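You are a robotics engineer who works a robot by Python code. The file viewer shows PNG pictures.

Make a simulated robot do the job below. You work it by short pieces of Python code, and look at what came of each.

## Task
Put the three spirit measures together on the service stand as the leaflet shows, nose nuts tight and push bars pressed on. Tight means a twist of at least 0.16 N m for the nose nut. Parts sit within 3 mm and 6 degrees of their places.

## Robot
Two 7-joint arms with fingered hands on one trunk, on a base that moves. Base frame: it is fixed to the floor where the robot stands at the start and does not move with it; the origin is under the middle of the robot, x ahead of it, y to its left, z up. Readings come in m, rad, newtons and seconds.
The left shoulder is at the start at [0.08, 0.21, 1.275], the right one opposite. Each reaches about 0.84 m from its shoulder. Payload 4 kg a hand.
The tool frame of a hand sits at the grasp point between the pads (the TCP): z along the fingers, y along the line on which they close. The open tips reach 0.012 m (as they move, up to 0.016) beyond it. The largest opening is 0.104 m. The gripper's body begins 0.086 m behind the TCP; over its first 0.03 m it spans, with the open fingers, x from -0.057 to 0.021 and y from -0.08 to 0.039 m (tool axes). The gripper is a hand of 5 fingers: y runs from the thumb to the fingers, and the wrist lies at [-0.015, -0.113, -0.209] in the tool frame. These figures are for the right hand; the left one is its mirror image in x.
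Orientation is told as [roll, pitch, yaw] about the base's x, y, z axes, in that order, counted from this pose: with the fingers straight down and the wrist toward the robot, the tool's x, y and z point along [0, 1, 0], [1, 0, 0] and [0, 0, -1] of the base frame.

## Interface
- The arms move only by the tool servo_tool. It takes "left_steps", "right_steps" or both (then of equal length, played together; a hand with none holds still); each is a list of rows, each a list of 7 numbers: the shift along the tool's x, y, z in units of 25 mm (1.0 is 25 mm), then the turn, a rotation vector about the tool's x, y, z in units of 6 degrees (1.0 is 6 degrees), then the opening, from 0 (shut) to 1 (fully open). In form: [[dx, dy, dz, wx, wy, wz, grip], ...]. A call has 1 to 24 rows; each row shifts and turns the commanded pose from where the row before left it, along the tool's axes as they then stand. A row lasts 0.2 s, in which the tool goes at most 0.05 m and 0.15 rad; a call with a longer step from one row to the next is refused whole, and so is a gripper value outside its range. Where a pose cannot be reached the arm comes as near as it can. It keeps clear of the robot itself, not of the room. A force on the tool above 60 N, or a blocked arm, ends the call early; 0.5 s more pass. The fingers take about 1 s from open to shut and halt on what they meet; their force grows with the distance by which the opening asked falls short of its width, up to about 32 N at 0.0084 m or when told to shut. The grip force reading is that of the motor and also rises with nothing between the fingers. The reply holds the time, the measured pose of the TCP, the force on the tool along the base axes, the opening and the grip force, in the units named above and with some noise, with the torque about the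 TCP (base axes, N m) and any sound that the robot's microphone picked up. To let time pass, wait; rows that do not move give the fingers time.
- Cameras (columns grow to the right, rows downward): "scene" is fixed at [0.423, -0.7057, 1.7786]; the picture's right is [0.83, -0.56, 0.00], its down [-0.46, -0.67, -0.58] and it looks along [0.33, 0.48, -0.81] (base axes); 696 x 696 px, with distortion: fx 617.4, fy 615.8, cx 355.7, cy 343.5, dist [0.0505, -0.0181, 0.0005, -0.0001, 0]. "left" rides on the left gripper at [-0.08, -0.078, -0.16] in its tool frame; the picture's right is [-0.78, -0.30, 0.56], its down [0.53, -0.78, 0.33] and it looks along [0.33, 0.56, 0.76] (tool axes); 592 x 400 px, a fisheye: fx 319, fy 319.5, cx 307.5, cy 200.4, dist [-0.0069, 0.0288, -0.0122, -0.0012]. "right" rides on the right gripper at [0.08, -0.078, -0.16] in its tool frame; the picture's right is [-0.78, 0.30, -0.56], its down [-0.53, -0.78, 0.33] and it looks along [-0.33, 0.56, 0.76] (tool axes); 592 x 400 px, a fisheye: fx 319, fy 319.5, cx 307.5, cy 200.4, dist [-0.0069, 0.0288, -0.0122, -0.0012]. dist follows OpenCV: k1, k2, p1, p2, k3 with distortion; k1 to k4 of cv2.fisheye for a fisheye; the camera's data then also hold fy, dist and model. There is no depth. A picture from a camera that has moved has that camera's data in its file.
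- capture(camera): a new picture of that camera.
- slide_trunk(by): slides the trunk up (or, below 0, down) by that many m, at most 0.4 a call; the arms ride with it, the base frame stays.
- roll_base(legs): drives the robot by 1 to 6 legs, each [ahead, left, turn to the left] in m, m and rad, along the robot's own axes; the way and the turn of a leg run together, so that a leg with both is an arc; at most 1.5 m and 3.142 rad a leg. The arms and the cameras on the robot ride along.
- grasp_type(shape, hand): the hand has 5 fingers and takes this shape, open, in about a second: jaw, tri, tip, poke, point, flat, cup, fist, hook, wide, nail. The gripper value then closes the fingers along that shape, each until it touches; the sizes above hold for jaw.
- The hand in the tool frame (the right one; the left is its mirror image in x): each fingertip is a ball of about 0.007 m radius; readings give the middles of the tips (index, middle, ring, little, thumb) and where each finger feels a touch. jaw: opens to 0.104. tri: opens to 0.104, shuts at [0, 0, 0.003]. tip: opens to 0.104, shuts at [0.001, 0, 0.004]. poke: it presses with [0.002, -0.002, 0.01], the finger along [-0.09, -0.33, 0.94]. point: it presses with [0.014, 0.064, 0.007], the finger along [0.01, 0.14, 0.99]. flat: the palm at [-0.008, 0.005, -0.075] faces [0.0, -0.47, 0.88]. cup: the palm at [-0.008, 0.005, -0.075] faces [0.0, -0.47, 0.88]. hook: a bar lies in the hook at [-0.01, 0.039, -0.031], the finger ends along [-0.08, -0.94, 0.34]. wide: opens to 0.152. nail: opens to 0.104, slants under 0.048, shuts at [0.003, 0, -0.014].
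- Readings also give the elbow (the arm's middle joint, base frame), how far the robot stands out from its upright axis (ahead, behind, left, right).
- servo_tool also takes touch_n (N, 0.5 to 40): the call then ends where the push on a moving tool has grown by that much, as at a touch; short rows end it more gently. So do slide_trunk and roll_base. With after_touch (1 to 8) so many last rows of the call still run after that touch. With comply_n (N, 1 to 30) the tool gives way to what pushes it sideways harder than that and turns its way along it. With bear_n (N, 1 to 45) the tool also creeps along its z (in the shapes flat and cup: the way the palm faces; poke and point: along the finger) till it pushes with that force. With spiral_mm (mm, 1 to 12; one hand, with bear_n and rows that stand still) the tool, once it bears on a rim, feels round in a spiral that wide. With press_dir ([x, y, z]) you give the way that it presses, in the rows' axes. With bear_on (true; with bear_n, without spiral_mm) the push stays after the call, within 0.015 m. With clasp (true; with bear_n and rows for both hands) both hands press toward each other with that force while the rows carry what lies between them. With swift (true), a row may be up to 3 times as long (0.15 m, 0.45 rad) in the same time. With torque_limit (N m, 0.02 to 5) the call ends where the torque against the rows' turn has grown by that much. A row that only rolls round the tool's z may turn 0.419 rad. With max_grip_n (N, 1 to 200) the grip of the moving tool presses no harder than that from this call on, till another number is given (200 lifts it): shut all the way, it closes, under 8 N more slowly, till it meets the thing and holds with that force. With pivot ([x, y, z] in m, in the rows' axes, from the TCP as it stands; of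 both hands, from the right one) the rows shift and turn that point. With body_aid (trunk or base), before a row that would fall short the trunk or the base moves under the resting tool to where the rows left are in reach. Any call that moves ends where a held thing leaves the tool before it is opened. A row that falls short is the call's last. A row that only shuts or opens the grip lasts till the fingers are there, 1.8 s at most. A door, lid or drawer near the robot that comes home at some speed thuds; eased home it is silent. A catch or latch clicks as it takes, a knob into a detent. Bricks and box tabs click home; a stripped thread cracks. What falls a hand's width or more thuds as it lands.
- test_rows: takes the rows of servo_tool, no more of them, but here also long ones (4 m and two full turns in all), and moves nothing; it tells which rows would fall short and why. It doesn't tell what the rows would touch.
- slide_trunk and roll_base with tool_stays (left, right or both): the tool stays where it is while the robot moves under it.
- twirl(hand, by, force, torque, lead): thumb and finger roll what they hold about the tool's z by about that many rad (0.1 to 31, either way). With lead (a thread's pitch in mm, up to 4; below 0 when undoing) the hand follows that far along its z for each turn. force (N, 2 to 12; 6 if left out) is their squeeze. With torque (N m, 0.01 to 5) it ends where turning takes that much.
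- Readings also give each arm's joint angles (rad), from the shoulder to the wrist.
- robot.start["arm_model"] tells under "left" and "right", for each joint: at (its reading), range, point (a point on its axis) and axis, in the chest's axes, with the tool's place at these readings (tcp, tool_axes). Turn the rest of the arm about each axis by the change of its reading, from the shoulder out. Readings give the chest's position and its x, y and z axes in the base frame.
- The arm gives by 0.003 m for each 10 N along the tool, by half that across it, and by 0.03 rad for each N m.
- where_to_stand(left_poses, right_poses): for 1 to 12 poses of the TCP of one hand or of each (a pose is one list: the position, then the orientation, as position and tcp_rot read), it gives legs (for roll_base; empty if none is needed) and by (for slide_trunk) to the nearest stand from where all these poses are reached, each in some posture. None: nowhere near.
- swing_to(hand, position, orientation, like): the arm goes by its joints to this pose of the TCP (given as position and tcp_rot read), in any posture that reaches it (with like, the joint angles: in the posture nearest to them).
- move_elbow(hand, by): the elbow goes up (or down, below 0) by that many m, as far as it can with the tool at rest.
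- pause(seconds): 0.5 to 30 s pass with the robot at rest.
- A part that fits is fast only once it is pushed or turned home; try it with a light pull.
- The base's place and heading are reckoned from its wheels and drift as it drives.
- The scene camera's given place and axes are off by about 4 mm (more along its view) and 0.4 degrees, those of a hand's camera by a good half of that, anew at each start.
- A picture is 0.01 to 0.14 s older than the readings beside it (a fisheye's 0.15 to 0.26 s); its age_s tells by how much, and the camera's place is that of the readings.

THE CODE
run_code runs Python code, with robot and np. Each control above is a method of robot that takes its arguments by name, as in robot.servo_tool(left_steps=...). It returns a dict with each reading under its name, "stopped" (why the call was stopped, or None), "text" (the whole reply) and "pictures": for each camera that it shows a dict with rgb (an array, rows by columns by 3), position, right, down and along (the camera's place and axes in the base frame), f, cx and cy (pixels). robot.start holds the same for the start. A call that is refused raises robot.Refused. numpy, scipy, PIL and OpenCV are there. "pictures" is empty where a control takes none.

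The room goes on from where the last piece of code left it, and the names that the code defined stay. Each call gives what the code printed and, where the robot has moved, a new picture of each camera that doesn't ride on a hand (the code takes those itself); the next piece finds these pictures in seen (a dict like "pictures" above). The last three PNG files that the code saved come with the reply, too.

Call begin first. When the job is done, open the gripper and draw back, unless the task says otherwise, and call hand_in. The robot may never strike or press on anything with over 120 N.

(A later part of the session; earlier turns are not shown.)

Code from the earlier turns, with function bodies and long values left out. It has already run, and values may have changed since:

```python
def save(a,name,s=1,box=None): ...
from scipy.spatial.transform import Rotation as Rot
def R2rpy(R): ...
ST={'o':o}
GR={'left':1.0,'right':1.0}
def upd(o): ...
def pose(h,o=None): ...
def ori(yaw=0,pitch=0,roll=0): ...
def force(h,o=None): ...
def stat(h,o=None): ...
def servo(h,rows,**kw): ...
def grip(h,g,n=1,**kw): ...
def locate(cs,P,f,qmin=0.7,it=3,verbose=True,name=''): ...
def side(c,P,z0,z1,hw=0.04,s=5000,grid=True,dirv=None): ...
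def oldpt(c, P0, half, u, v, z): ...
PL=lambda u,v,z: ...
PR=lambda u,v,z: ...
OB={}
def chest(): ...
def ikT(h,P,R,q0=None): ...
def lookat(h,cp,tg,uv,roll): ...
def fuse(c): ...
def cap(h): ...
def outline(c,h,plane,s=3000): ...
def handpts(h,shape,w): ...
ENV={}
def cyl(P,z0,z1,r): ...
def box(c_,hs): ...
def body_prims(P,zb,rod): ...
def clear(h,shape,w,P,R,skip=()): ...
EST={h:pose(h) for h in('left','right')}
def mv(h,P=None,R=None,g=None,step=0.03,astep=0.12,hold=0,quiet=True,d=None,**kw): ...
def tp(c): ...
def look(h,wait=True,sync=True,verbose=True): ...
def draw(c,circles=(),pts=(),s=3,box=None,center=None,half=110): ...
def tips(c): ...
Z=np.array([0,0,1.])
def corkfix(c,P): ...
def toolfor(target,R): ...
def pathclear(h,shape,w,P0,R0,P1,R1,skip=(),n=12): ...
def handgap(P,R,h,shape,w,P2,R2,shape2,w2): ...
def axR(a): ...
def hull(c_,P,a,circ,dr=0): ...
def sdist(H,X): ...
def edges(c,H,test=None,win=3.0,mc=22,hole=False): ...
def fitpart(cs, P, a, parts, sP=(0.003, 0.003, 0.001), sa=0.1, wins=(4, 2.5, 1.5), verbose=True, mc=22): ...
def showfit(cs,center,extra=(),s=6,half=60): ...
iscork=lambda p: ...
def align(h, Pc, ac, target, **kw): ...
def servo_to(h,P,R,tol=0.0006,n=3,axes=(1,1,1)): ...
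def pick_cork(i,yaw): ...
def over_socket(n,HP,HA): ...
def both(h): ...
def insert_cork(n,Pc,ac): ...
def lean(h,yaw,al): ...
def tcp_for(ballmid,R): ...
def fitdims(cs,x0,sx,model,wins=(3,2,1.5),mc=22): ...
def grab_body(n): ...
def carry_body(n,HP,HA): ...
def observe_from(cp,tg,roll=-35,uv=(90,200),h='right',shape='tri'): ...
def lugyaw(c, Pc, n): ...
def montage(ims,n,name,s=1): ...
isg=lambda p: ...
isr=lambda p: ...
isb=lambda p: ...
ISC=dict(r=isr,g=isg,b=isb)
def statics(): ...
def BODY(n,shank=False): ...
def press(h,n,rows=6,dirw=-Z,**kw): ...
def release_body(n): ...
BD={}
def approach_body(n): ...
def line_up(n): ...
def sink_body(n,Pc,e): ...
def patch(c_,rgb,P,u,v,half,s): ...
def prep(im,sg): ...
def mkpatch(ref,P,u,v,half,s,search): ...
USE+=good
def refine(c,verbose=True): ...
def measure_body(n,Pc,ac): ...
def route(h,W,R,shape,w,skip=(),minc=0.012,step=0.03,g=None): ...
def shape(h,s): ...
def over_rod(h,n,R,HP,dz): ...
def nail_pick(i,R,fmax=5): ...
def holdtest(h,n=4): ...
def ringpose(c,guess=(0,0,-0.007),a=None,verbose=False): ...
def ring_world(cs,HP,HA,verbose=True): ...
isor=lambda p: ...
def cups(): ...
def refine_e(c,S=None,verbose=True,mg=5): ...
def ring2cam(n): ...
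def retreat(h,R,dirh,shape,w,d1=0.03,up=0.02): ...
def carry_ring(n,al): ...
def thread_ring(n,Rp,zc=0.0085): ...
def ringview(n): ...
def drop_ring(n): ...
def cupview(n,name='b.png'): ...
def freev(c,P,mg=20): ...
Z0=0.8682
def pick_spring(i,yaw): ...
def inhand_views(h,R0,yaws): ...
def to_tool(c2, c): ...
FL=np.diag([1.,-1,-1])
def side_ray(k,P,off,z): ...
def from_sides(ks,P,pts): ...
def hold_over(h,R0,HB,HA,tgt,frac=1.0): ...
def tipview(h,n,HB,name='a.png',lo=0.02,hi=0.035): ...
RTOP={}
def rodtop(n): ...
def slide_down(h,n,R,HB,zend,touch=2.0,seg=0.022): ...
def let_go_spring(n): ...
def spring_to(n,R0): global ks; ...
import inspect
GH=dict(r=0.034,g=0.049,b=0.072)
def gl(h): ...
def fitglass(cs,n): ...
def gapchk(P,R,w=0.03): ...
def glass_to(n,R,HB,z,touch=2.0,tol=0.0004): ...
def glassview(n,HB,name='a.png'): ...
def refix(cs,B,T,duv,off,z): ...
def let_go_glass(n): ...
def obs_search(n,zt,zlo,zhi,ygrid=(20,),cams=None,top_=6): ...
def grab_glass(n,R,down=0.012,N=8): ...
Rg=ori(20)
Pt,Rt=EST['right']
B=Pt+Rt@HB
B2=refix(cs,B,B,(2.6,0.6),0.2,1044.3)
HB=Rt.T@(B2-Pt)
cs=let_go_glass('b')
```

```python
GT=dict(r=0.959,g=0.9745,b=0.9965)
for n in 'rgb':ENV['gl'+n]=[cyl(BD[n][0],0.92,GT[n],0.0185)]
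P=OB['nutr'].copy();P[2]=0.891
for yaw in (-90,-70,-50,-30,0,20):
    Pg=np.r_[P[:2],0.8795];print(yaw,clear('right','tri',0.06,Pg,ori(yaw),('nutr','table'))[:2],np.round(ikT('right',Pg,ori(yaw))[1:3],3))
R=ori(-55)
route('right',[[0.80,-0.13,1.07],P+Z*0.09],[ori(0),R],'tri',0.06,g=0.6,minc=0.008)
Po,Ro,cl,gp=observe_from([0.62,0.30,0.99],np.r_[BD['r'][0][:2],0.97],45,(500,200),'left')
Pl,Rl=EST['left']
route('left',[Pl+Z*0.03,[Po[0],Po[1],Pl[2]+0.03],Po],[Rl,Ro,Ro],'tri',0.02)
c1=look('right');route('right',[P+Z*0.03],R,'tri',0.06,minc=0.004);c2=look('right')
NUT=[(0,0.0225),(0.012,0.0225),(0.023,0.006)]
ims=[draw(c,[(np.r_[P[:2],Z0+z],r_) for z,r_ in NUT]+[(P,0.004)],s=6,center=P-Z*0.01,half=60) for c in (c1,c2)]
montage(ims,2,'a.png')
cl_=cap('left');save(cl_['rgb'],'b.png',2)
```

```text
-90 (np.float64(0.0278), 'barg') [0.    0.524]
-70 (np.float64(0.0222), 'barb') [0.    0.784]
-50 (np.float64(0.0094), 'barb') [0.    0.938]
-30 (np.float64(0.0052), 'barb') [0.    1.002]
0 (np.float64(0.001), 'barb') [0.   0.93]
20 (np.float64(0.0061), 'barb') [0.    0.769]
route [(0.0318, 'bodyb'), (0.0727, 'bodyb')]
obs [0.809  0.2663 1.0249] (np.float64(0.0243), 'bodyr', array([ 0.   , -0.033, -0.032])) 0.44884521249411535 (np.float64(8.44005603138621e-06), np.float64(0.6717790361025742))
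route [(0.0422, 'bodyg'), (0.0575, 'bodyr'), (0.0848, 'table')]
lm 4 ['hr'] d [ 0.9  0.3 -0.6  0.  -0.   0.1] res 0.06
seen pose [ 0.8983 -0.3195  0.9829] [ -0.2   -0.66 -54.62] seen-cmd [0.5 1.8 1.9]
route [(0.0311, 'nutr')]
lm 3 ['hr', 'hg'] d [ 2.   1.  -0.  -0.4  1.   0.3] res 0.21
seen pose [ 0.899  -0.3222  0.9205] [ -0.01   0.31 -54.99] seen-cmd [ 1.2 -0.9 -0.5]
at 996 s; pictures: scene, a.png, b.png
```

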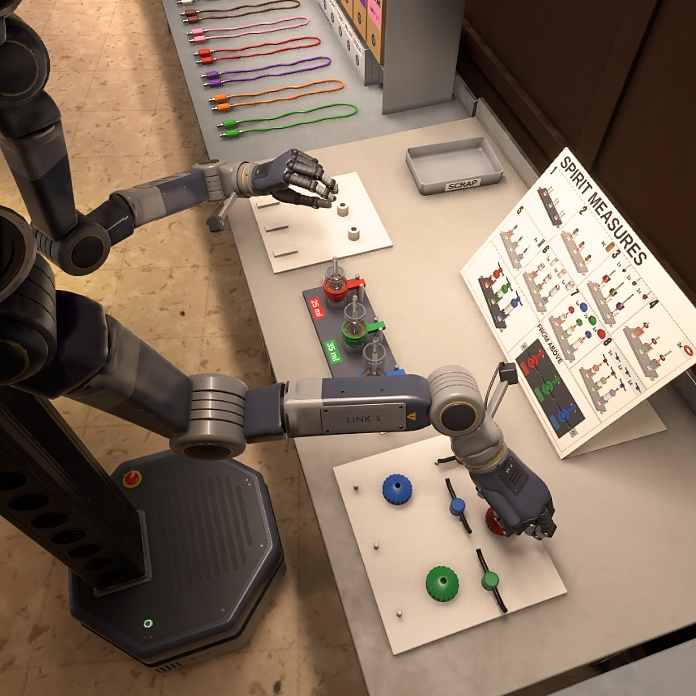

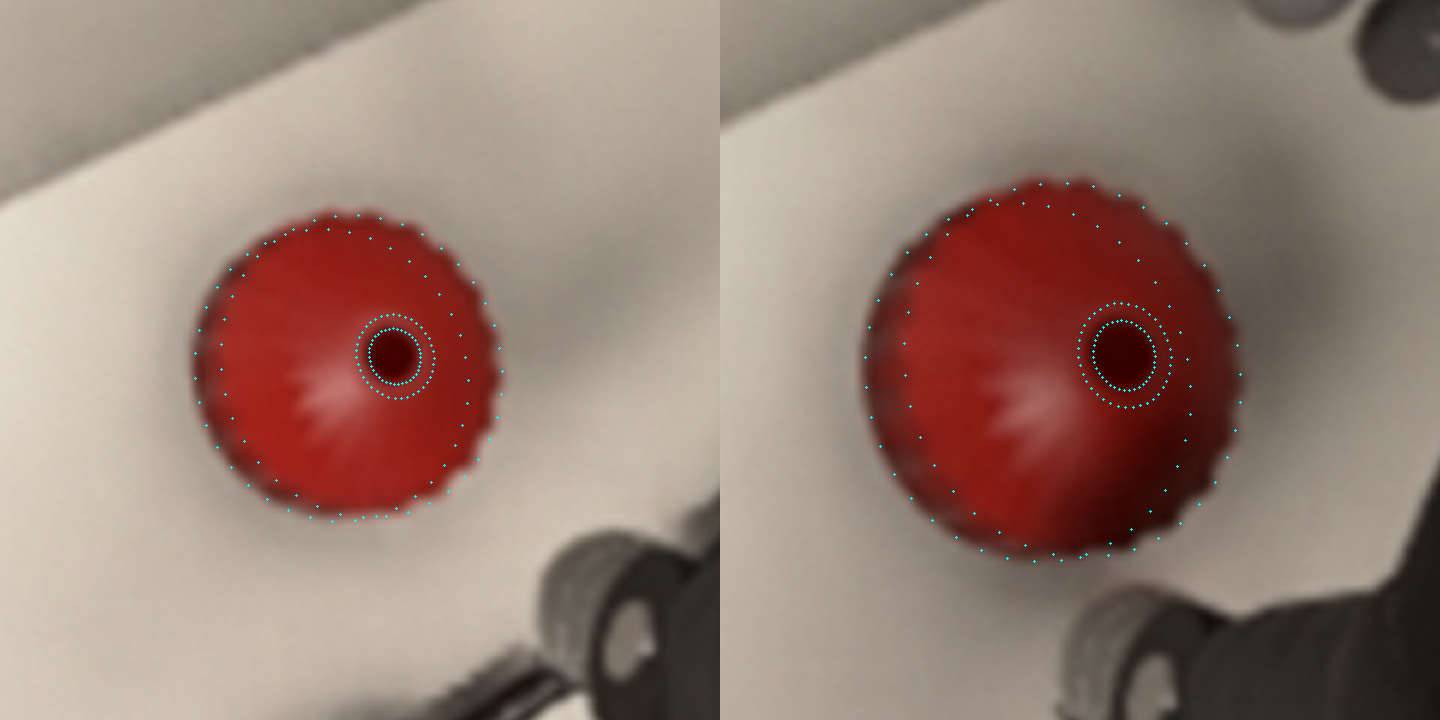

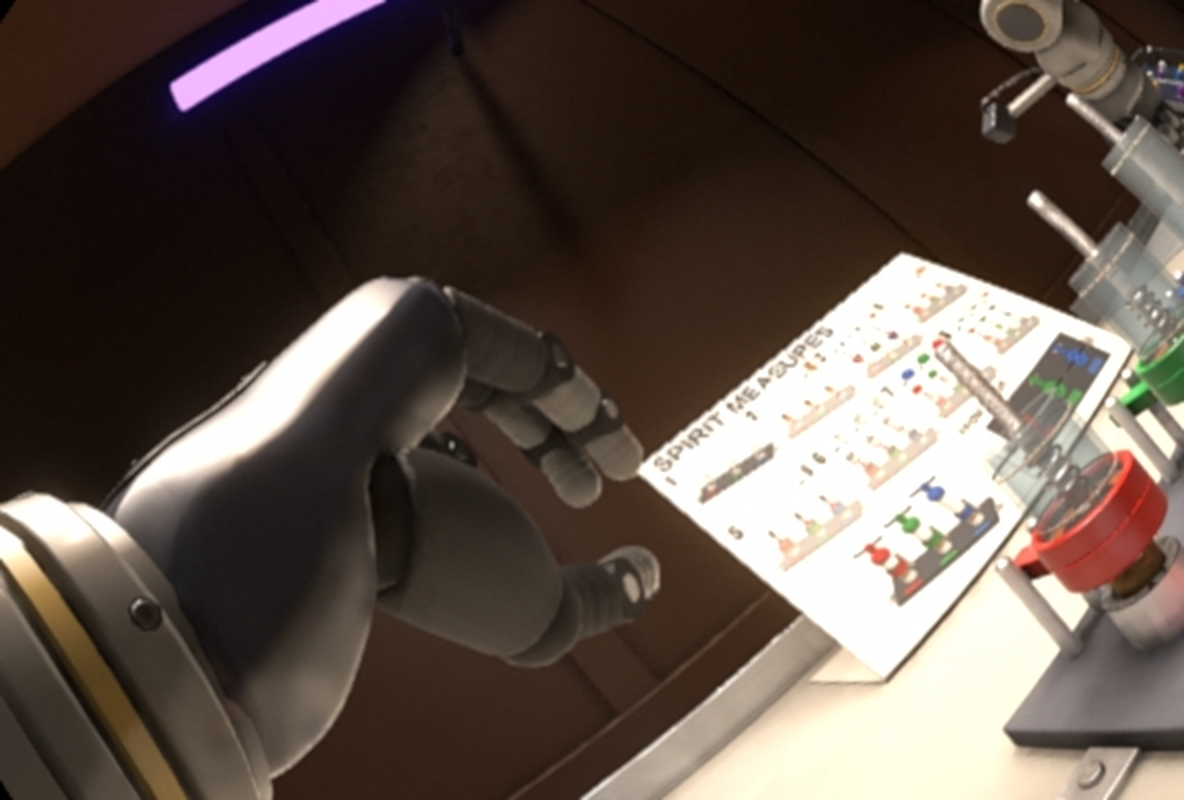

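```python
NUT=[(0,0.0225),(0.012,0.0225),(0.023,0.0055)]
def grab_nut(n,R,N=12,z=0.8798):
    P=np.r_[OB['nut'+n][:2],Z0];Pg=np.r_[P[:2],z]
    route('right',[Pg+Z*0.03],R,'tri',0.06,minc=0.004,g=0.6);servo_to('right',Pg+Z*0.03,R,0.001,2)
    o=mv('right',Pg+Z*0.004,R,step=0.006,touch_n=3);assert not o['stopped']
    c=servo_to('right',Pg+Z*0.003,R,0.0007,3);Pc,ac=fitpart([c],P,Z,[(NUT,ISC[n])],sP=(.002,.002,.0002),sa=0.005);ims=showfit([c],P+Z*0.01,s=5,half=70)
    Pg[:2]=Pc[:2];o=mv('right',Pg,R,step=0.001,touch_n=2)
    if 'h'+n in USE:USE.remove('h'+n)
    o=grip('right',0.0,1,max_grip_n=N);upd(robot.pause(seconds=1));stat('right');print(ST['o']['right_fingertips'])
    c=look('right');Pc,ac=fitpart([c],Pc,Z,[(NUT,ISC[n])],sP=(.003,.003,.0003));Pt,Rt=tp(c);ims+=showfit([c],P+Z*0.01,s=5,half=70);montage(ims,2,'a.png')
    return Rt.T@(Pc-Pt),Rt.T@ac
HB,HA=grab_nut('r',ori(-70));print(HB,HA)
```

```text
route [(0.0221, 'nutr')]
servo err mm [-0.8  0.2  0.6] tries 1
servo err mm [-0.7 -0.8 -0.8] tries 2
fit [ 0.8987 -0.3213  0.8682] tilt deg [0.1 1.7] dr 0.02 n [[123]] med 0.29
right t 1005.9 P [ 0.8959 -0.3214  0.8803] rpy [  0.2   0.2 -69.8] F [-0.2 -0.3  1.4] T [ 0.02 -0.    0.  ] w 0.0363 gf 12.3 stopped: None
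    left_mean force: [0.08, -0.01, -0.14] | right_mean force: [-0.04, 0.1, 0.18] | right_touch: [[0.0075, 0.0208, 0.0037], [-0.0063, 0.0214, 0.004], -, -, [0.0008, -0.0223, 0.0033]]
[[0.0082, 0.0247, 0.0037], [-0.0086, 0.0253, 0.0033], [-0.0253, -0.0057, -0.0641], [-0.0362, -0.0061, -0.0687], [0.0, -0.0269, 0.0029]]
no landmarks
seen pose [ 0.8964 -0.3209  0.8802] [  0.15   0.16 -69.74] seen-cmd [-2.3  0.4  0.4]
fit [ 0.8969 -0.3215  0.8682] tilt deg [2.1 1.3] dr 0.01 n [[116]] med 0.215
[0.0002 0.0008 0.012 ] [ 0.0455 -0.0114 -0.9989]
at 1006 s; pictures: scene, a.png
```

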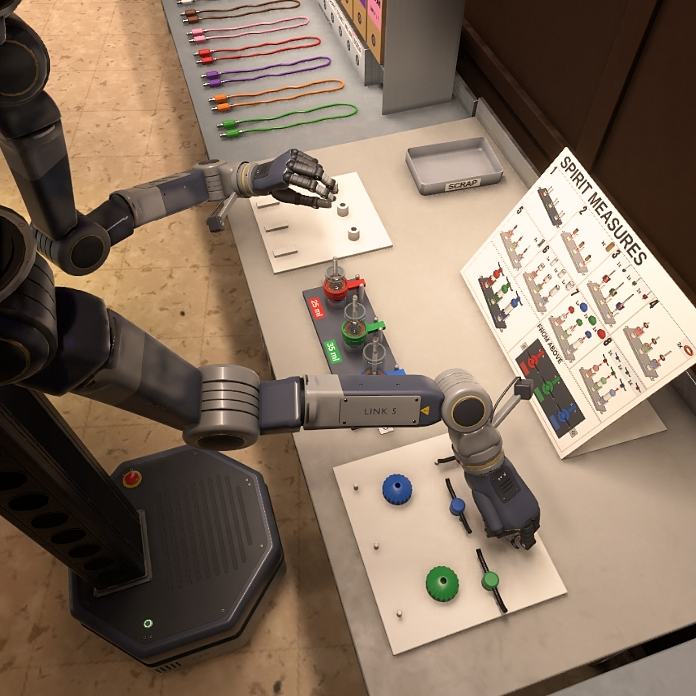

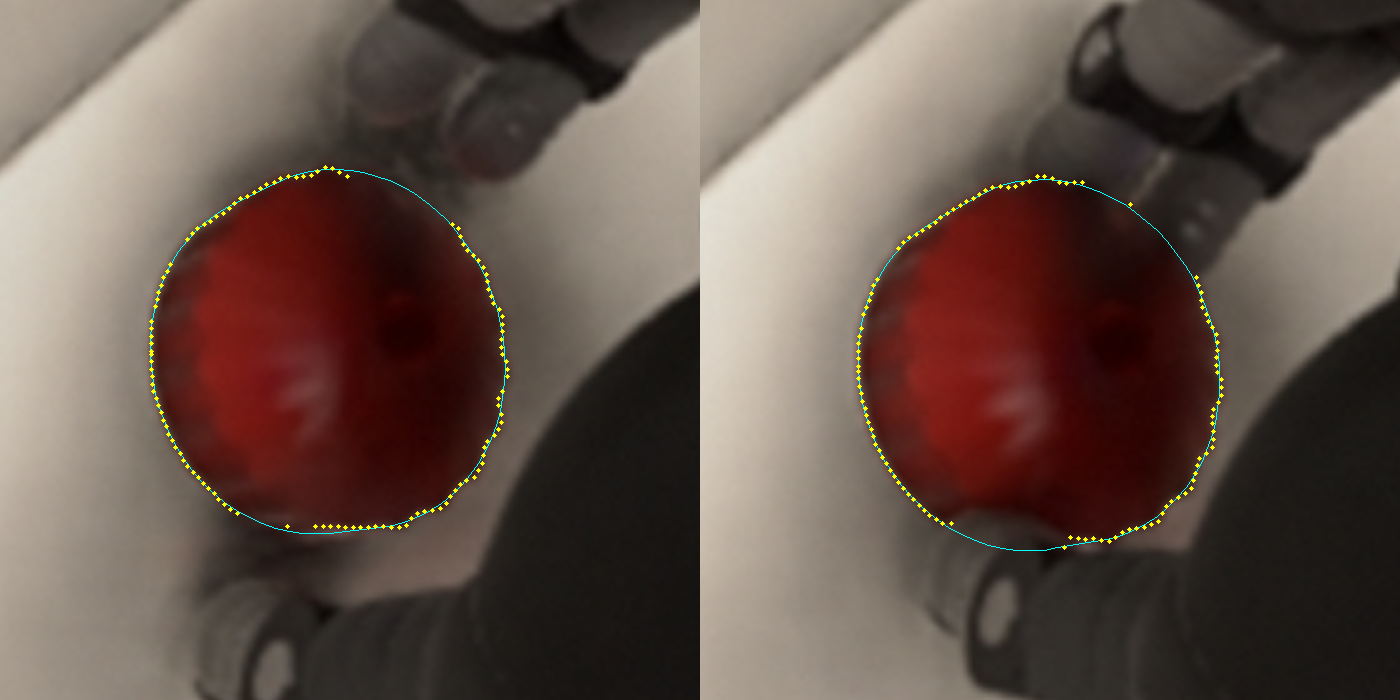

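```python
mv('right',d=Z*0.012,step=0.004);holdtest('right',2);del ENV['nutr']
P=EST['right'][0];T=np.r_[RTOP['r'][:2],1.035]
W=[[P[0],P[1],0.94],[0.90,-0.17,0.96],[0.90,-0.05,1.03],[0.88,0.10,1.035],T];Rl_=[ori(-70),ori(-10),ori(20),ori(30),ori(30)]
print([gapchk(w,r_,0.04) for w,r_ in zip(W,Rl_)],[gapchk(T,ori(y),0.04) for y in (-60,-35,0,40,60)],[gapchk(T-Z*0.07,ori(y),0.06) for y in (-90,-60,-35,0,40,60)])
route('right',W,Rl_,'tri',0.04,step=0.02,minc=0.008)
V=inhand_views('right',ori(-35),(0,75));ks=[to_tool(c2,c) for c,c2 in V]
montage([side(k,np.zeros(3),-0.045,0.02,0.033,11000) for k in ks],2,'b.png');print([(c['nlm'],c2['nlm']) for c,c2 in V],[k['position'] for k in ks])
```

```text
0.0363 12.2 [[0.0072, 0.0227, 0.0046], [-0.0076, 0.0207, 0.0033], None, None, [0.001, -0.0213, 0.0031]] None
0.0354 11.5 [[0.0066, 0.0211, 0.0038], [-0.0071, 0.0213, 0.0035], None, None, [-0.0002, -0.0229, 0.0034]] None
[np.float64(0.431), np.float64(0.304), np.float64(0.258), np.float64(0.143), np.float64(0.055)] [np.float64(0.053), np.float64(0.068), np.float64(0.074), np.float64(0.049), np.float64(0.04)] [np.float64(0.011), np.float64(0.032), np.float64(0.028), np.float64(0.053), np.float64(0.05), np.float64(0.044)]
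route [(0.0141, 'table'), (0.0514, 'barr'), (0.0625, 'glb'), (0.0618, 'bodyg'), (0.0326, 'bodyr')]
[(25, 9), (5, 9)] [array([ 0.022 ,  0.2194, -0.0432]), array([ 0.2145,  0.0317, -0.0465])]
at 1025 s; pictures: scene, b.png
```

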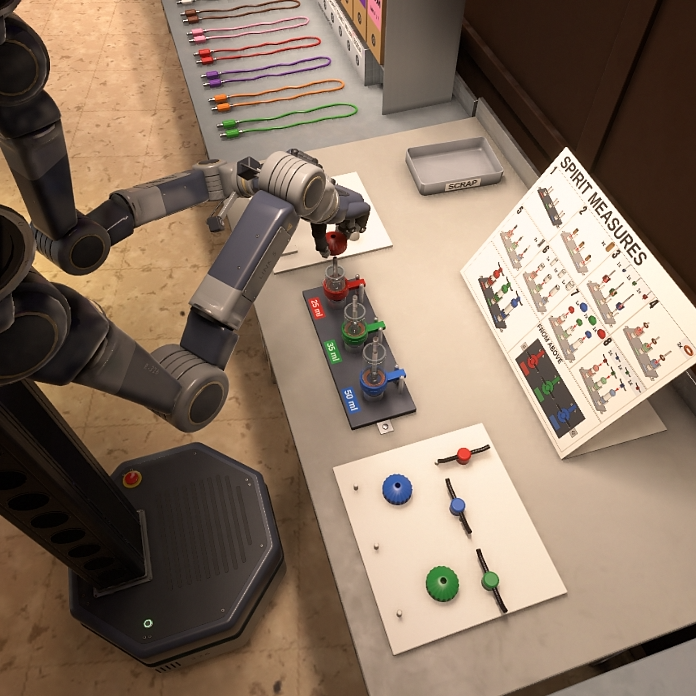

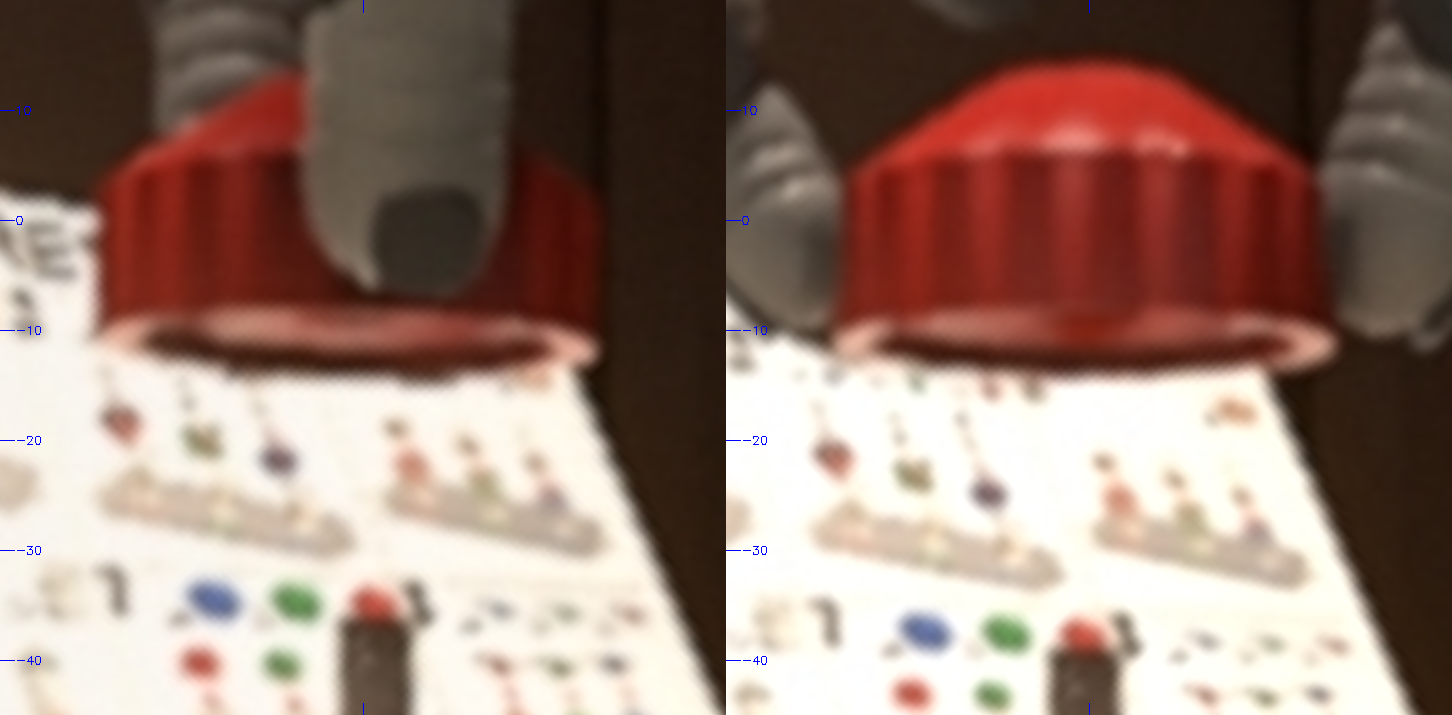

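```python
HB=FL.T@from_sides(ks,np.zeros(3),[(-1.2,-11.4),(-0.2,-11.3)]);print(HB)
NUT=[(0,0.0227),(0.0146,0.0225),(0.025,0.0065)]
cs=V[1];Pt,Rt=tp(cs[0]);Pc,ac=fitpart(list(cs),Pt+Rt@HB,Z,[(NUT,ISC['r'])],sP=(.003,.003,.002));print(Rt.T@(Pc-Pt),Rt.T@ac);ims=showfit(list(cs),Pc+Z*0.01,s=5,half=60)
cs=V[0];Pt,Rt=tp(cs[0]);Pc,ac=fitpart(list(cs),Pt+Rt@HB,Z,[(NUT,ISC['r'])],sP=(.003,.003,.002));print(Rt.T@(Pc-Pt),Rt.T@ac);ims+=showfit(list(cs),Pc+Z*0.01,s=5,half=60)
montage(ims,2,'a.png');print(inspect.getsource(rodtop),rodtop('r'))
```

```text
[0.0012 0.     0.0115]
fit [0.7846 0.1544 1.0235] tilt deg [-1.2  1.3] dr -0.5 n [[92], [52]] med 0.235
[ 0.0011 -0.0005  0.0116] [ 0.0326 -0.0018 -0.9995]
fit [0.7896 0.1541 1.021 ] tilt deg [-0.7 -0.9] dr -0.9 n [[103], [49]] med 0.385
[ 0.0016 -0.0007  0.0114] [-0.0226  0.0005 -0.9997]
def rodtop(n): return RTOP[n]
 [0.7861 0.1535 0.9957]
at 1025 s; pictures: a.png
```

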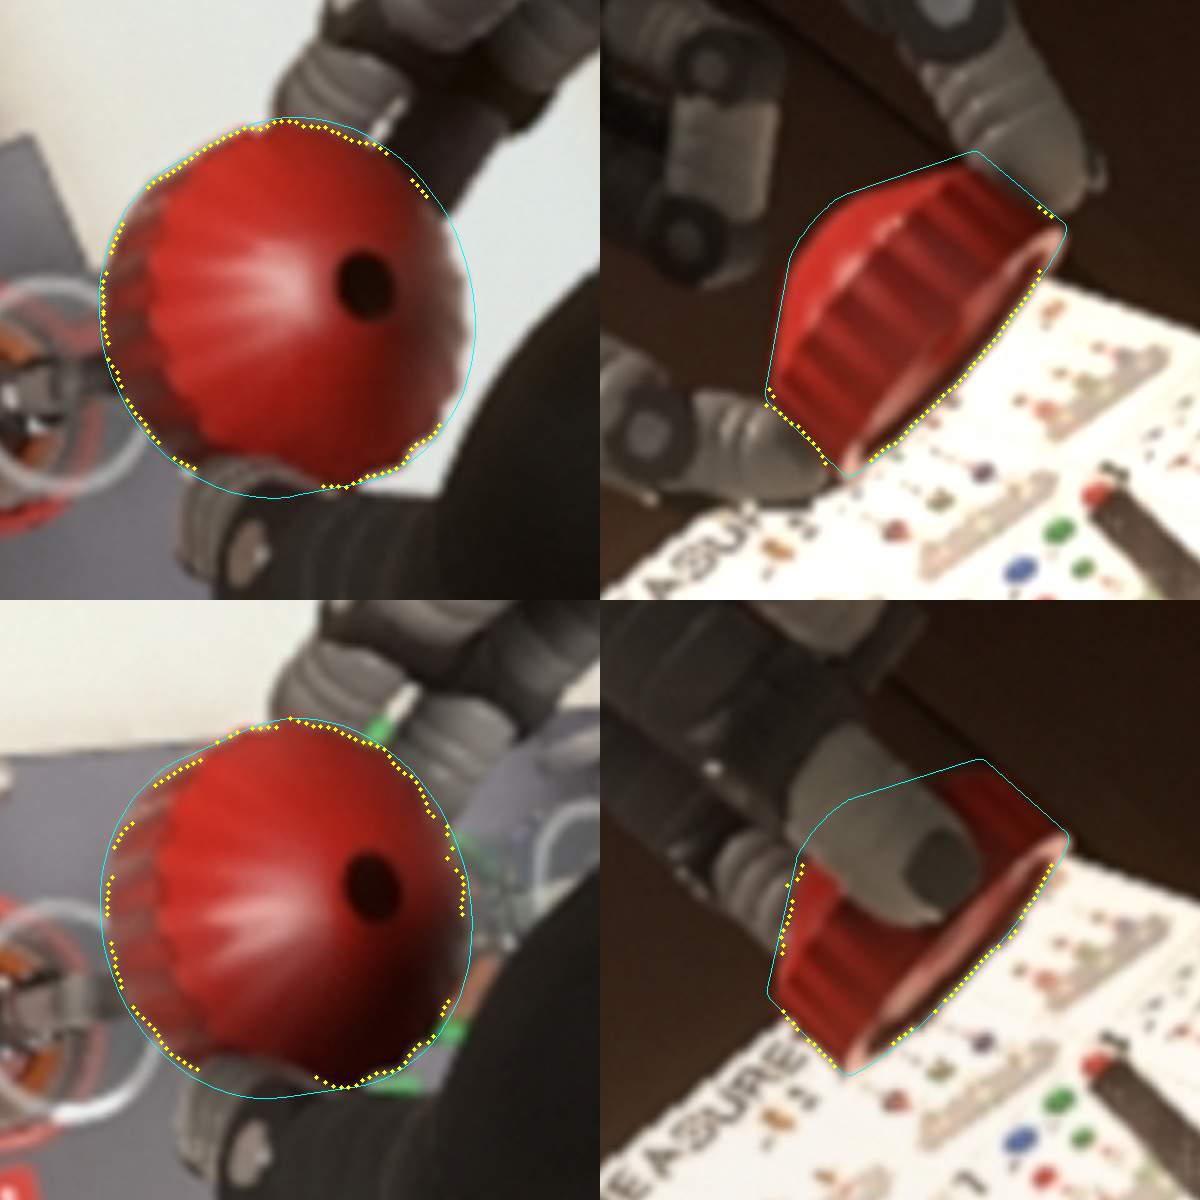

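```python
NUT=[(0,0.0224),(0.014,0.022),(0.0245,0.006)]
HB=np.array([0.0012,-0.0004,0.0115]);Rn=ori(40)
def nutview(n,HB,name='a.png',lo=0.045,hi=0.03):
    cs=both('right');Pt,Rt=EST['right'];B=Pt+Rt@HB;T=RTOP[n];print('rel',((B-T)*1000).round(1),[c['nlm'] for c in cs],np.degrees(R2rpy(Rt)).round(1))
    montage([draw(cs[0],[(B+Z*0.0245,0.004),(np.r_[BD[n][0][:2],GT[n]],0.018,(255,0,255))],s=5,center=(B+np.r_[B[:2],GT[n]])/2+Z*0.008,half=72),side(cs[1],T,T[2]-lo,T[2]+hi,0.035,9600)],2,name);return cs
mv('right',RTOP['r']+Z*0.008-Rn@HB,Rn,step=0.008);servo_to('right',RTOP['r']+Z*0.003-Rn@HB,Rn,0.0004,5);cs=nutview('r',HB)
```

```text
servo err mm [0.3 0.1 0.1] tries 3
rel [-0.2 -0.1  2.9] [4, 9] [-0.3 -0.1 40.1]
at 1031 s; pictures: scene, a.png
```

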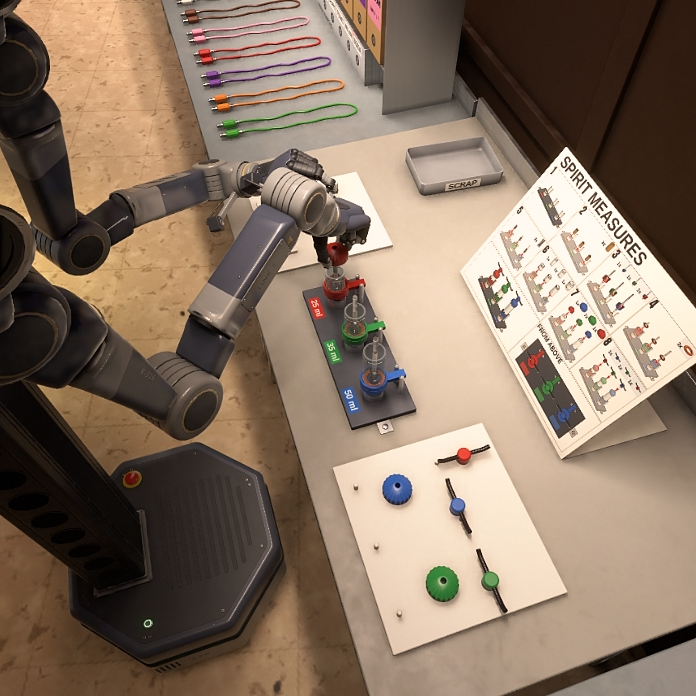

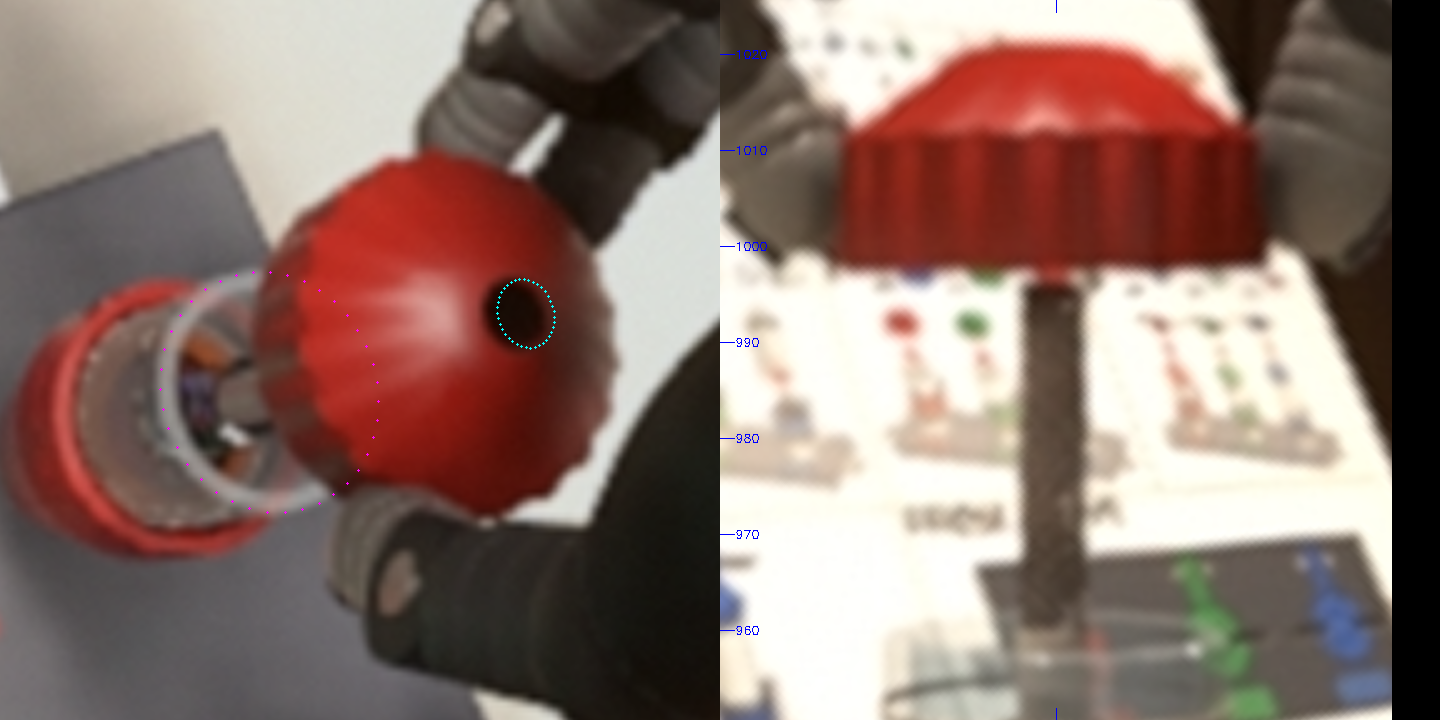

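```python
o=mv('right',d=-Z*0.016,step=0.001,touch_n=1.8,quiet=False);cs=nutview('r',HB);stat('right')
```

```text
right t 1034.4 P [0.7859 0.1509 0.9945] rpy [-0.3 -0.2 40.1] F [-0.7 -0.1  0. ] T [-0.04 -0.01  0.03] w 0.0358 gf 11.9 stopped: None
    right_touch: [[0.0074, 0.0207, 0.0045], [-0.007, 0.0202, 0.0037], -, -, [0.0009, -0.0222, 0.0031]] | right joints allow a turn about the tool's z of: [2.269, -2.094]
    meas-cmd [-1.  -1.8  0.5] 0.07
rel [ -0.8  -0.3 -12.6] [4, 9] [-0.4 -0.1 40.1]
right t 1034.9 P [0.7859 0.1509 0.9944] rpy [-0.3 -0.2 40.1] F [ 0.7 -0.  -0.6] T [-0.01  0.01  0.01] w 0.0358 gf 11.8 stopped: None
    left_mean force: [0.32, 0.32, -0.2] | right_mean force: [0.27, -0.12, -0.37] | right_touch: [[0.0063, 0.0214, 0.0037], [-0.0061, 0.0201, 0.0046], -, -, [0.0017, -0.0221, 0.0036]]
at 1035 s; pictures: scene, a.png
```

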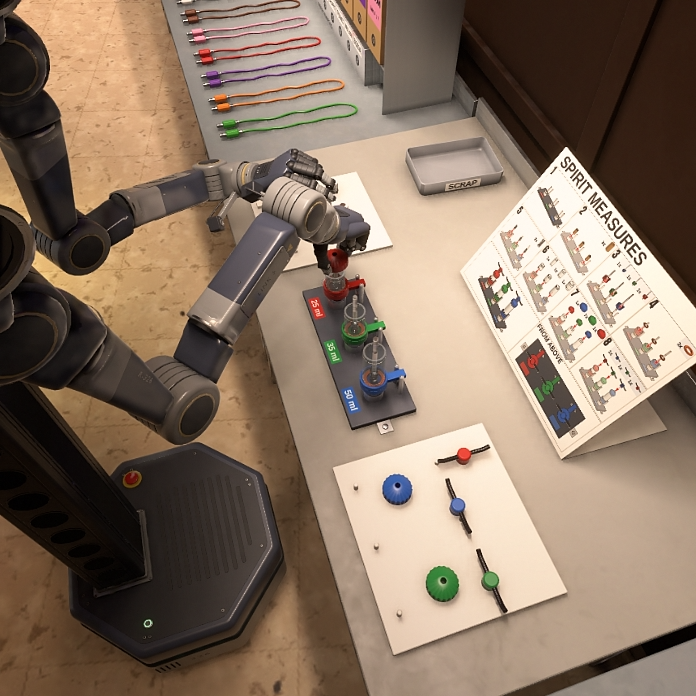

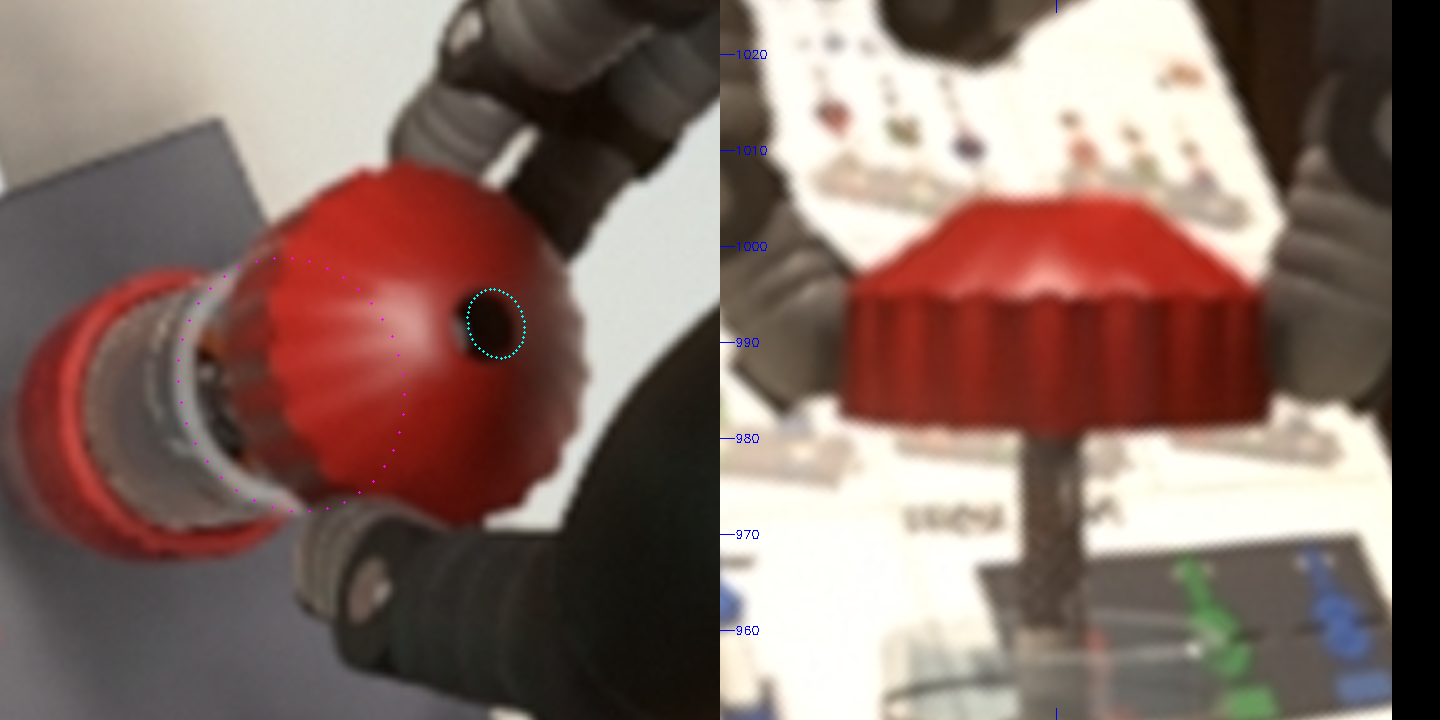

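```python
o=mv('right',d=[0.0007,0.0003,-0.012],step=0.0015,touch_n=1.8,quiet=False)
if not o['stopped']:
    look('right');Pt,Rt=EST['right'];e=(BD['r'][0]-(Pt+Rt@HB))*[1,1,0];print(e)
    o=mv('right',d=e-Z*0.018,step=0.001,touch_n=1.8,quiet=False)
cs=nutview('r',HB,lo=0.07,hi=0.005);stat('right');print(o['text'][:600])
```

```text
right t 1037.0 P [0.7868 0.1525 0.9823] rpy [-0.3 -0.2 40.1] F [ 0.8  0.6 -0.2] T [0.01 0.01 0.01] w 0.0358 gf 12.0 stopped: None
    right_touch: [[0.0072, 0.0204, 0.0044], [-0.0072, 0.0199, 0.0038], -, -, [0.0006, -0.022, 0.0031]] | right joints allow a turn about the tool's z of: [2.269, -1.92]
    meas-cmd [-0.2 -0.4 -0.3] 0.09
lm 4 ['l0', 't00', 't01', 't02'] d [ 0.4  0.4  0.1  0.1 -0.1 -0. ] res 0.02
seen pose [0.787  0.1533 0.9824] [-0.37 -0.11 40.07] seen-cmd [ 0.   0.4 -0.2]
[ 0.     -0.0005 -0.    ]
right t 1040.6 P [0.788  0.1527 0.9734] rpy [-0.3 -0.2 40.1] F [-0.5  0.3 -0.3] T [ 0.   -0.01  0.01] w 0.0354 gf 12.6 stopped: stopped in row 13 (right hand): the force on the tool changed by as much as was asked; the commanded pose now lies on the row's line, as far along as the tool got
    right_touch: [[0.0071, 0.0207, 0.004], [-0.0068, 0.0199, 0.0043], -, -, [-0.0007, -0.0217, 0.0037]] | right joints allow a turn about the tool's z of: [2.269, -1.92] | stopped in row 13 (right hand): the force on the tool changed by as much as was asked; the commanded pose now lies on the row's line, as far along as the tool got
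    meas-cmd [ 1. -0.  9.] 0.09
rel [  0.2   1.  -33.8] [4, 9] [-0.3 -0.1 40.1]
right t 1041.1 P [0.788  0.1528 0.9734] rpy [-0.3 -0.2 40.1] F [-0.   0.1 -0.3] T [-0.01  0.04  0.01] w 0.0354 gf 12.2 stopped: None
    left_mean force: [-0.31, -0.34, -0.05] | right_mean force: [0.04, 0.17, -0.04] | right_touch: [[0.0069, 0.021, 0.0043], [-0.0064, 0.0209, 0.0041], -, -, [-0.0002, -0.0222, 0.0038]]
time: 1040.6
left_position: [0.8504, 0.0358, 1.0274]
left_tcp_rot: [0.579, -1.155, -1.394]
left_ft_force: [0.2, -0.5, -0.4]
left_wrist_torque: [0.0, 0.01, 0.02]
left_grip_width: 0.0222
left_gripper_force: 0.0
left_shape: tri
left_fingertips: [[-0.0091, 0.0167, 0.0046], [0.0087, 0.0176, 0.0045], [0.0252, -0.0079, -0.0551], [0.0362, -0.0078, -0.0619], [0.0004, -0.0194, 0.0029]]
left_joint angles: [0.414, -0.007, 0.175, 1.278, 1.957, -1.344, -2.199]
left_elbow: [0.4317, 0.1369, 1.0676]
right_position: [0.7997, -0.069, 0.9734]
right_tcp_rot: [-0.006, -0.003, 0.423]
right_ft_force: [-0.4, 0.4, -0.3
at 1041 s; pictures: scene, a.png
```

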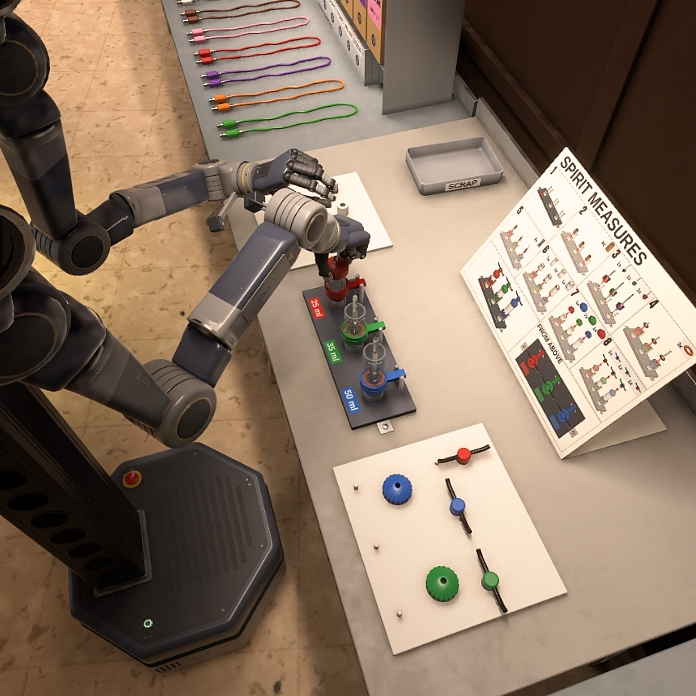

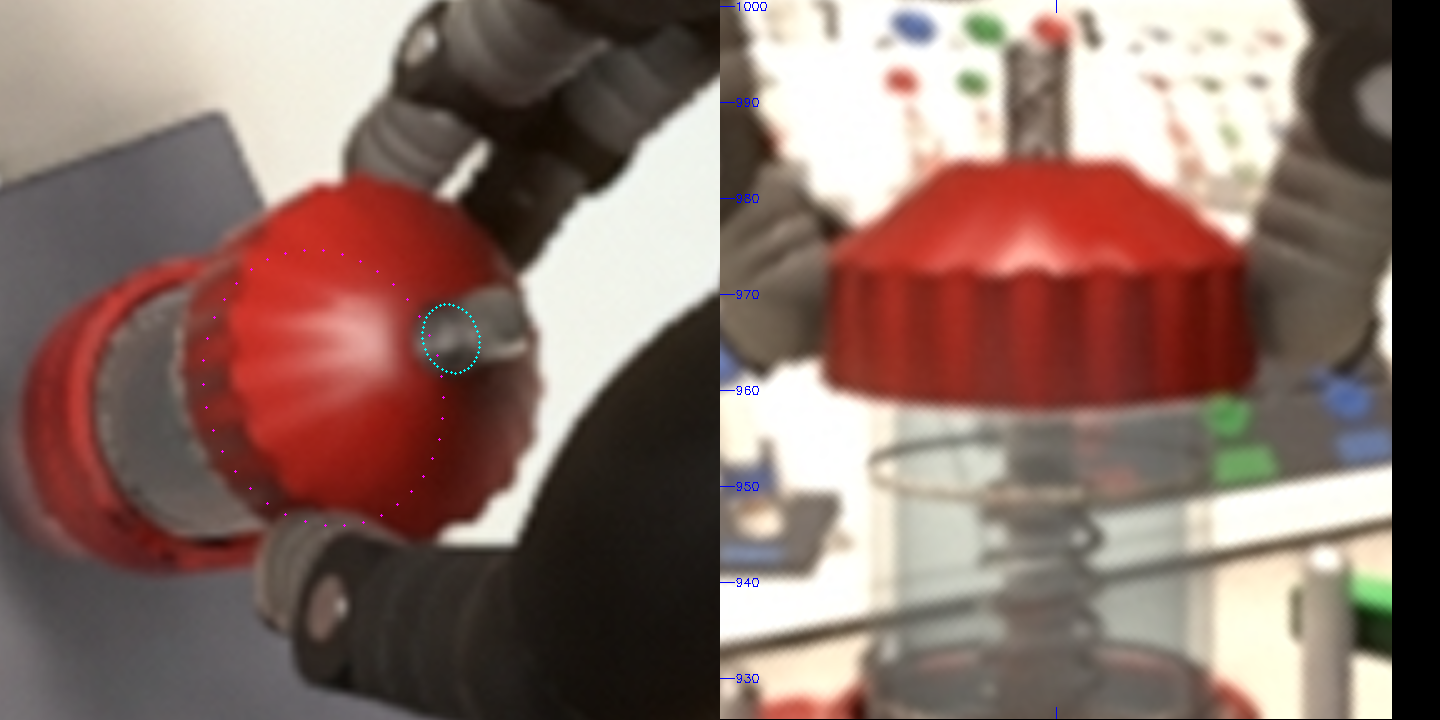

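```python
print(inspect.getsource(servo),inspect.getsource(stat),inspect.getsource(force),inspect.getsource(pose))
mv('right',d=[-0.0007,-0.0012,0],step=0.001)
def turn(deg,piv,step=6,h='right',**kw):
    n=int(np.ceil(abs(deg)/step));rows=[[0,0,0,0,0,deg/n/6,GR[h]]]*n
    P0,R0=pose(h)
    for i in range(0,n,24):
        o=servo(h,rows[i:i+24],pivot=[float(v) for v in piv],**kw)
        if o['stopped']:break
    P1,R1=pose(h);EST[h]=(P1,R1);stat(h);a=np.degrees(Rot.from_matrix(R0.T@R1).as_rotvec()[2]);print('  turned',round(a,1),'pivot moved',(((P1+R1@piv)-(P0+R0@piv))*1000).round(1))
    return o
o=press('right',3,4)
o=turn(85,HB,bear_n=3,torque_limit=0.15)
cs=nutview('r',HB,lo=0.07,hi=0.005);stat('right');print(o['text'][-900:])
```

```text
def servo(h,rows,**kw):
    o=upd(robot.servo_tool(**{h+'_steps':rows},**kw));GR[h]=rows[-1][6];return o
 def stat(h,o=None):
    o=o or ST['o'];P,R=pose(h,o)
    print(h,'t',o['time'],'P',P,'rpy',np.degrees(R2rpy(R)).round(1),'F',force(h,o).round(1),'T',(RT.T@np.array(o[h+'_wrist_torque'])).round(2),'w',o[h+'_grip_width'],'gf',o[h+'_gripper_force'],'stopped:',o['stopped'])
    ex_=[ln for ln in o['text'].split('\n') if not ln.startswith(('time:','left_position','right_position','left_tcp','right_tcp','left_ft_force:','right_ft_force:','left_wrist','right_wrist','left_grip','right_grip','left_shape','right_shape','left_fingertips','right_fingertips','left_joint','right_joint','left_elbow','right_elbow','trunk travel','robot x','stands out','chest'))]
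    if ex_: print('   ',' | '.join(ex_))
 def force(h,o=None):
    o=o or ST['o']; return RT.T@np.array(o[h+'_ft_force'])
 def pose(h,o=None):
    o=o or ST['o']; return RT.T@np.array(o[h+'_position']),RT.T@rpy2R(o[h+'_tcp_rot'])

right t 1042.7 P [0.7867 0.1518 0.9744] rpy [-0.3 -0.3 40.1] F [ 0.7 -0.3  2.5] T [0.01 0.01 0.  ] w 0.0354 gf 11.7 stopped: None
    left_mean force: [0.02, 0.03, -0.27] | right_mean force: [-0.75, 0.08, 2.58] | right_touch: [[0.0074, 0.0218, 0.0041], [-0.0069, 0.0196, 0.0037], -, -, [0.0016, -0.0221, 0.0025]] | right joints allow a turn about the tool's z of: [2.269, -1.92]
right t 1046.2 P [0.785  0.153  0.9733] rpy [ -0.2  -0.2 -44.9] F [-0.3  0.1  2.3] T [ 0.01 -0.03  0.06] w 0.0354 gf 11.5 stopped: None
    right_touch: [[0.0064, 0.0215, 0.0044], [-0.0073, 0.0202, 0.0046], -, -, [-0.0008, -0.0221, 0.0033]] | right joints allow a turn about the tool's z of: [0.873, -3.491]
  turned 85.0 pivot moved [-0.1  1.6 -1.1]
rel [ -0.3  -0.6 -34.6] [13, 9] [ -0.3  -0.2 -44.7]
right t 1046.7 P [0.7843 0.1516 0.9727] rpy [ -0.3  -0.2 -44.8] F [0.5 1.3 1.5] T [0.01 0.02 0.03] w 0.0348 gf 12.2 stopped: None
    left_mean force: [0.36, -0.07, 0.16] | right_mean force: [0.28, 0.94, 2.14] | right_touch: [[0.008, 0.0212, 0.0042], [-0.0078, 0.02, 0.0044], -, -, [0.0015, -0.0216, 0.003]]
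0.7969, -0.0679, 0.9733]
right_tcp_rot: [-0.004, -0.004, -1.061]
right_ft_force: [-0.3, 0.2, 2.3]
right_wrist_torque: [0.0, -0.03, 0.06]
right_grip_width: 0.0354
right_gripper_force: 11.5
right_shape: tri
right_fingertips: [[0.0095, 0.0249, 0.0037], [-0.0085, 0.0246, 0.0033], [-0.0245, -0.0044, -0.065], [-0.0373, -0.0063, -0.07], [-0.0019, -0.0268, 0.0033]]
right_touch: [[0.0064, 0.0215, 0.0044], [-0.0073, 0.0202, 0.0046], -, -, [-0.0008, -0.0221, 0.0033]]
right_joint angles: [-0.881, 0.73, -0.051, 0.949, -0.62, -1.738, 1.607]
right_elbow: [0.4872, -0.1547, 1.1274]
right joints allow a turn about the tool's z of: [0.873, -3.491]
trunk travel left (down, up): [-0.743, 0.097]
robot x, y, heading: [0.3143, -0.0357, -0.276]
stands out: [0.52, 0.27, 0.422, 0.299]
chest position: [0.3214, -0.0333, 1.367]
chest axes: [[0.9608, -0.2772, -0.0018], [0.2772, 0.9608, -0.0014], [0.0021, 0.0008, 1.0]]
at 1047 s; pictures: scene, a.png
```

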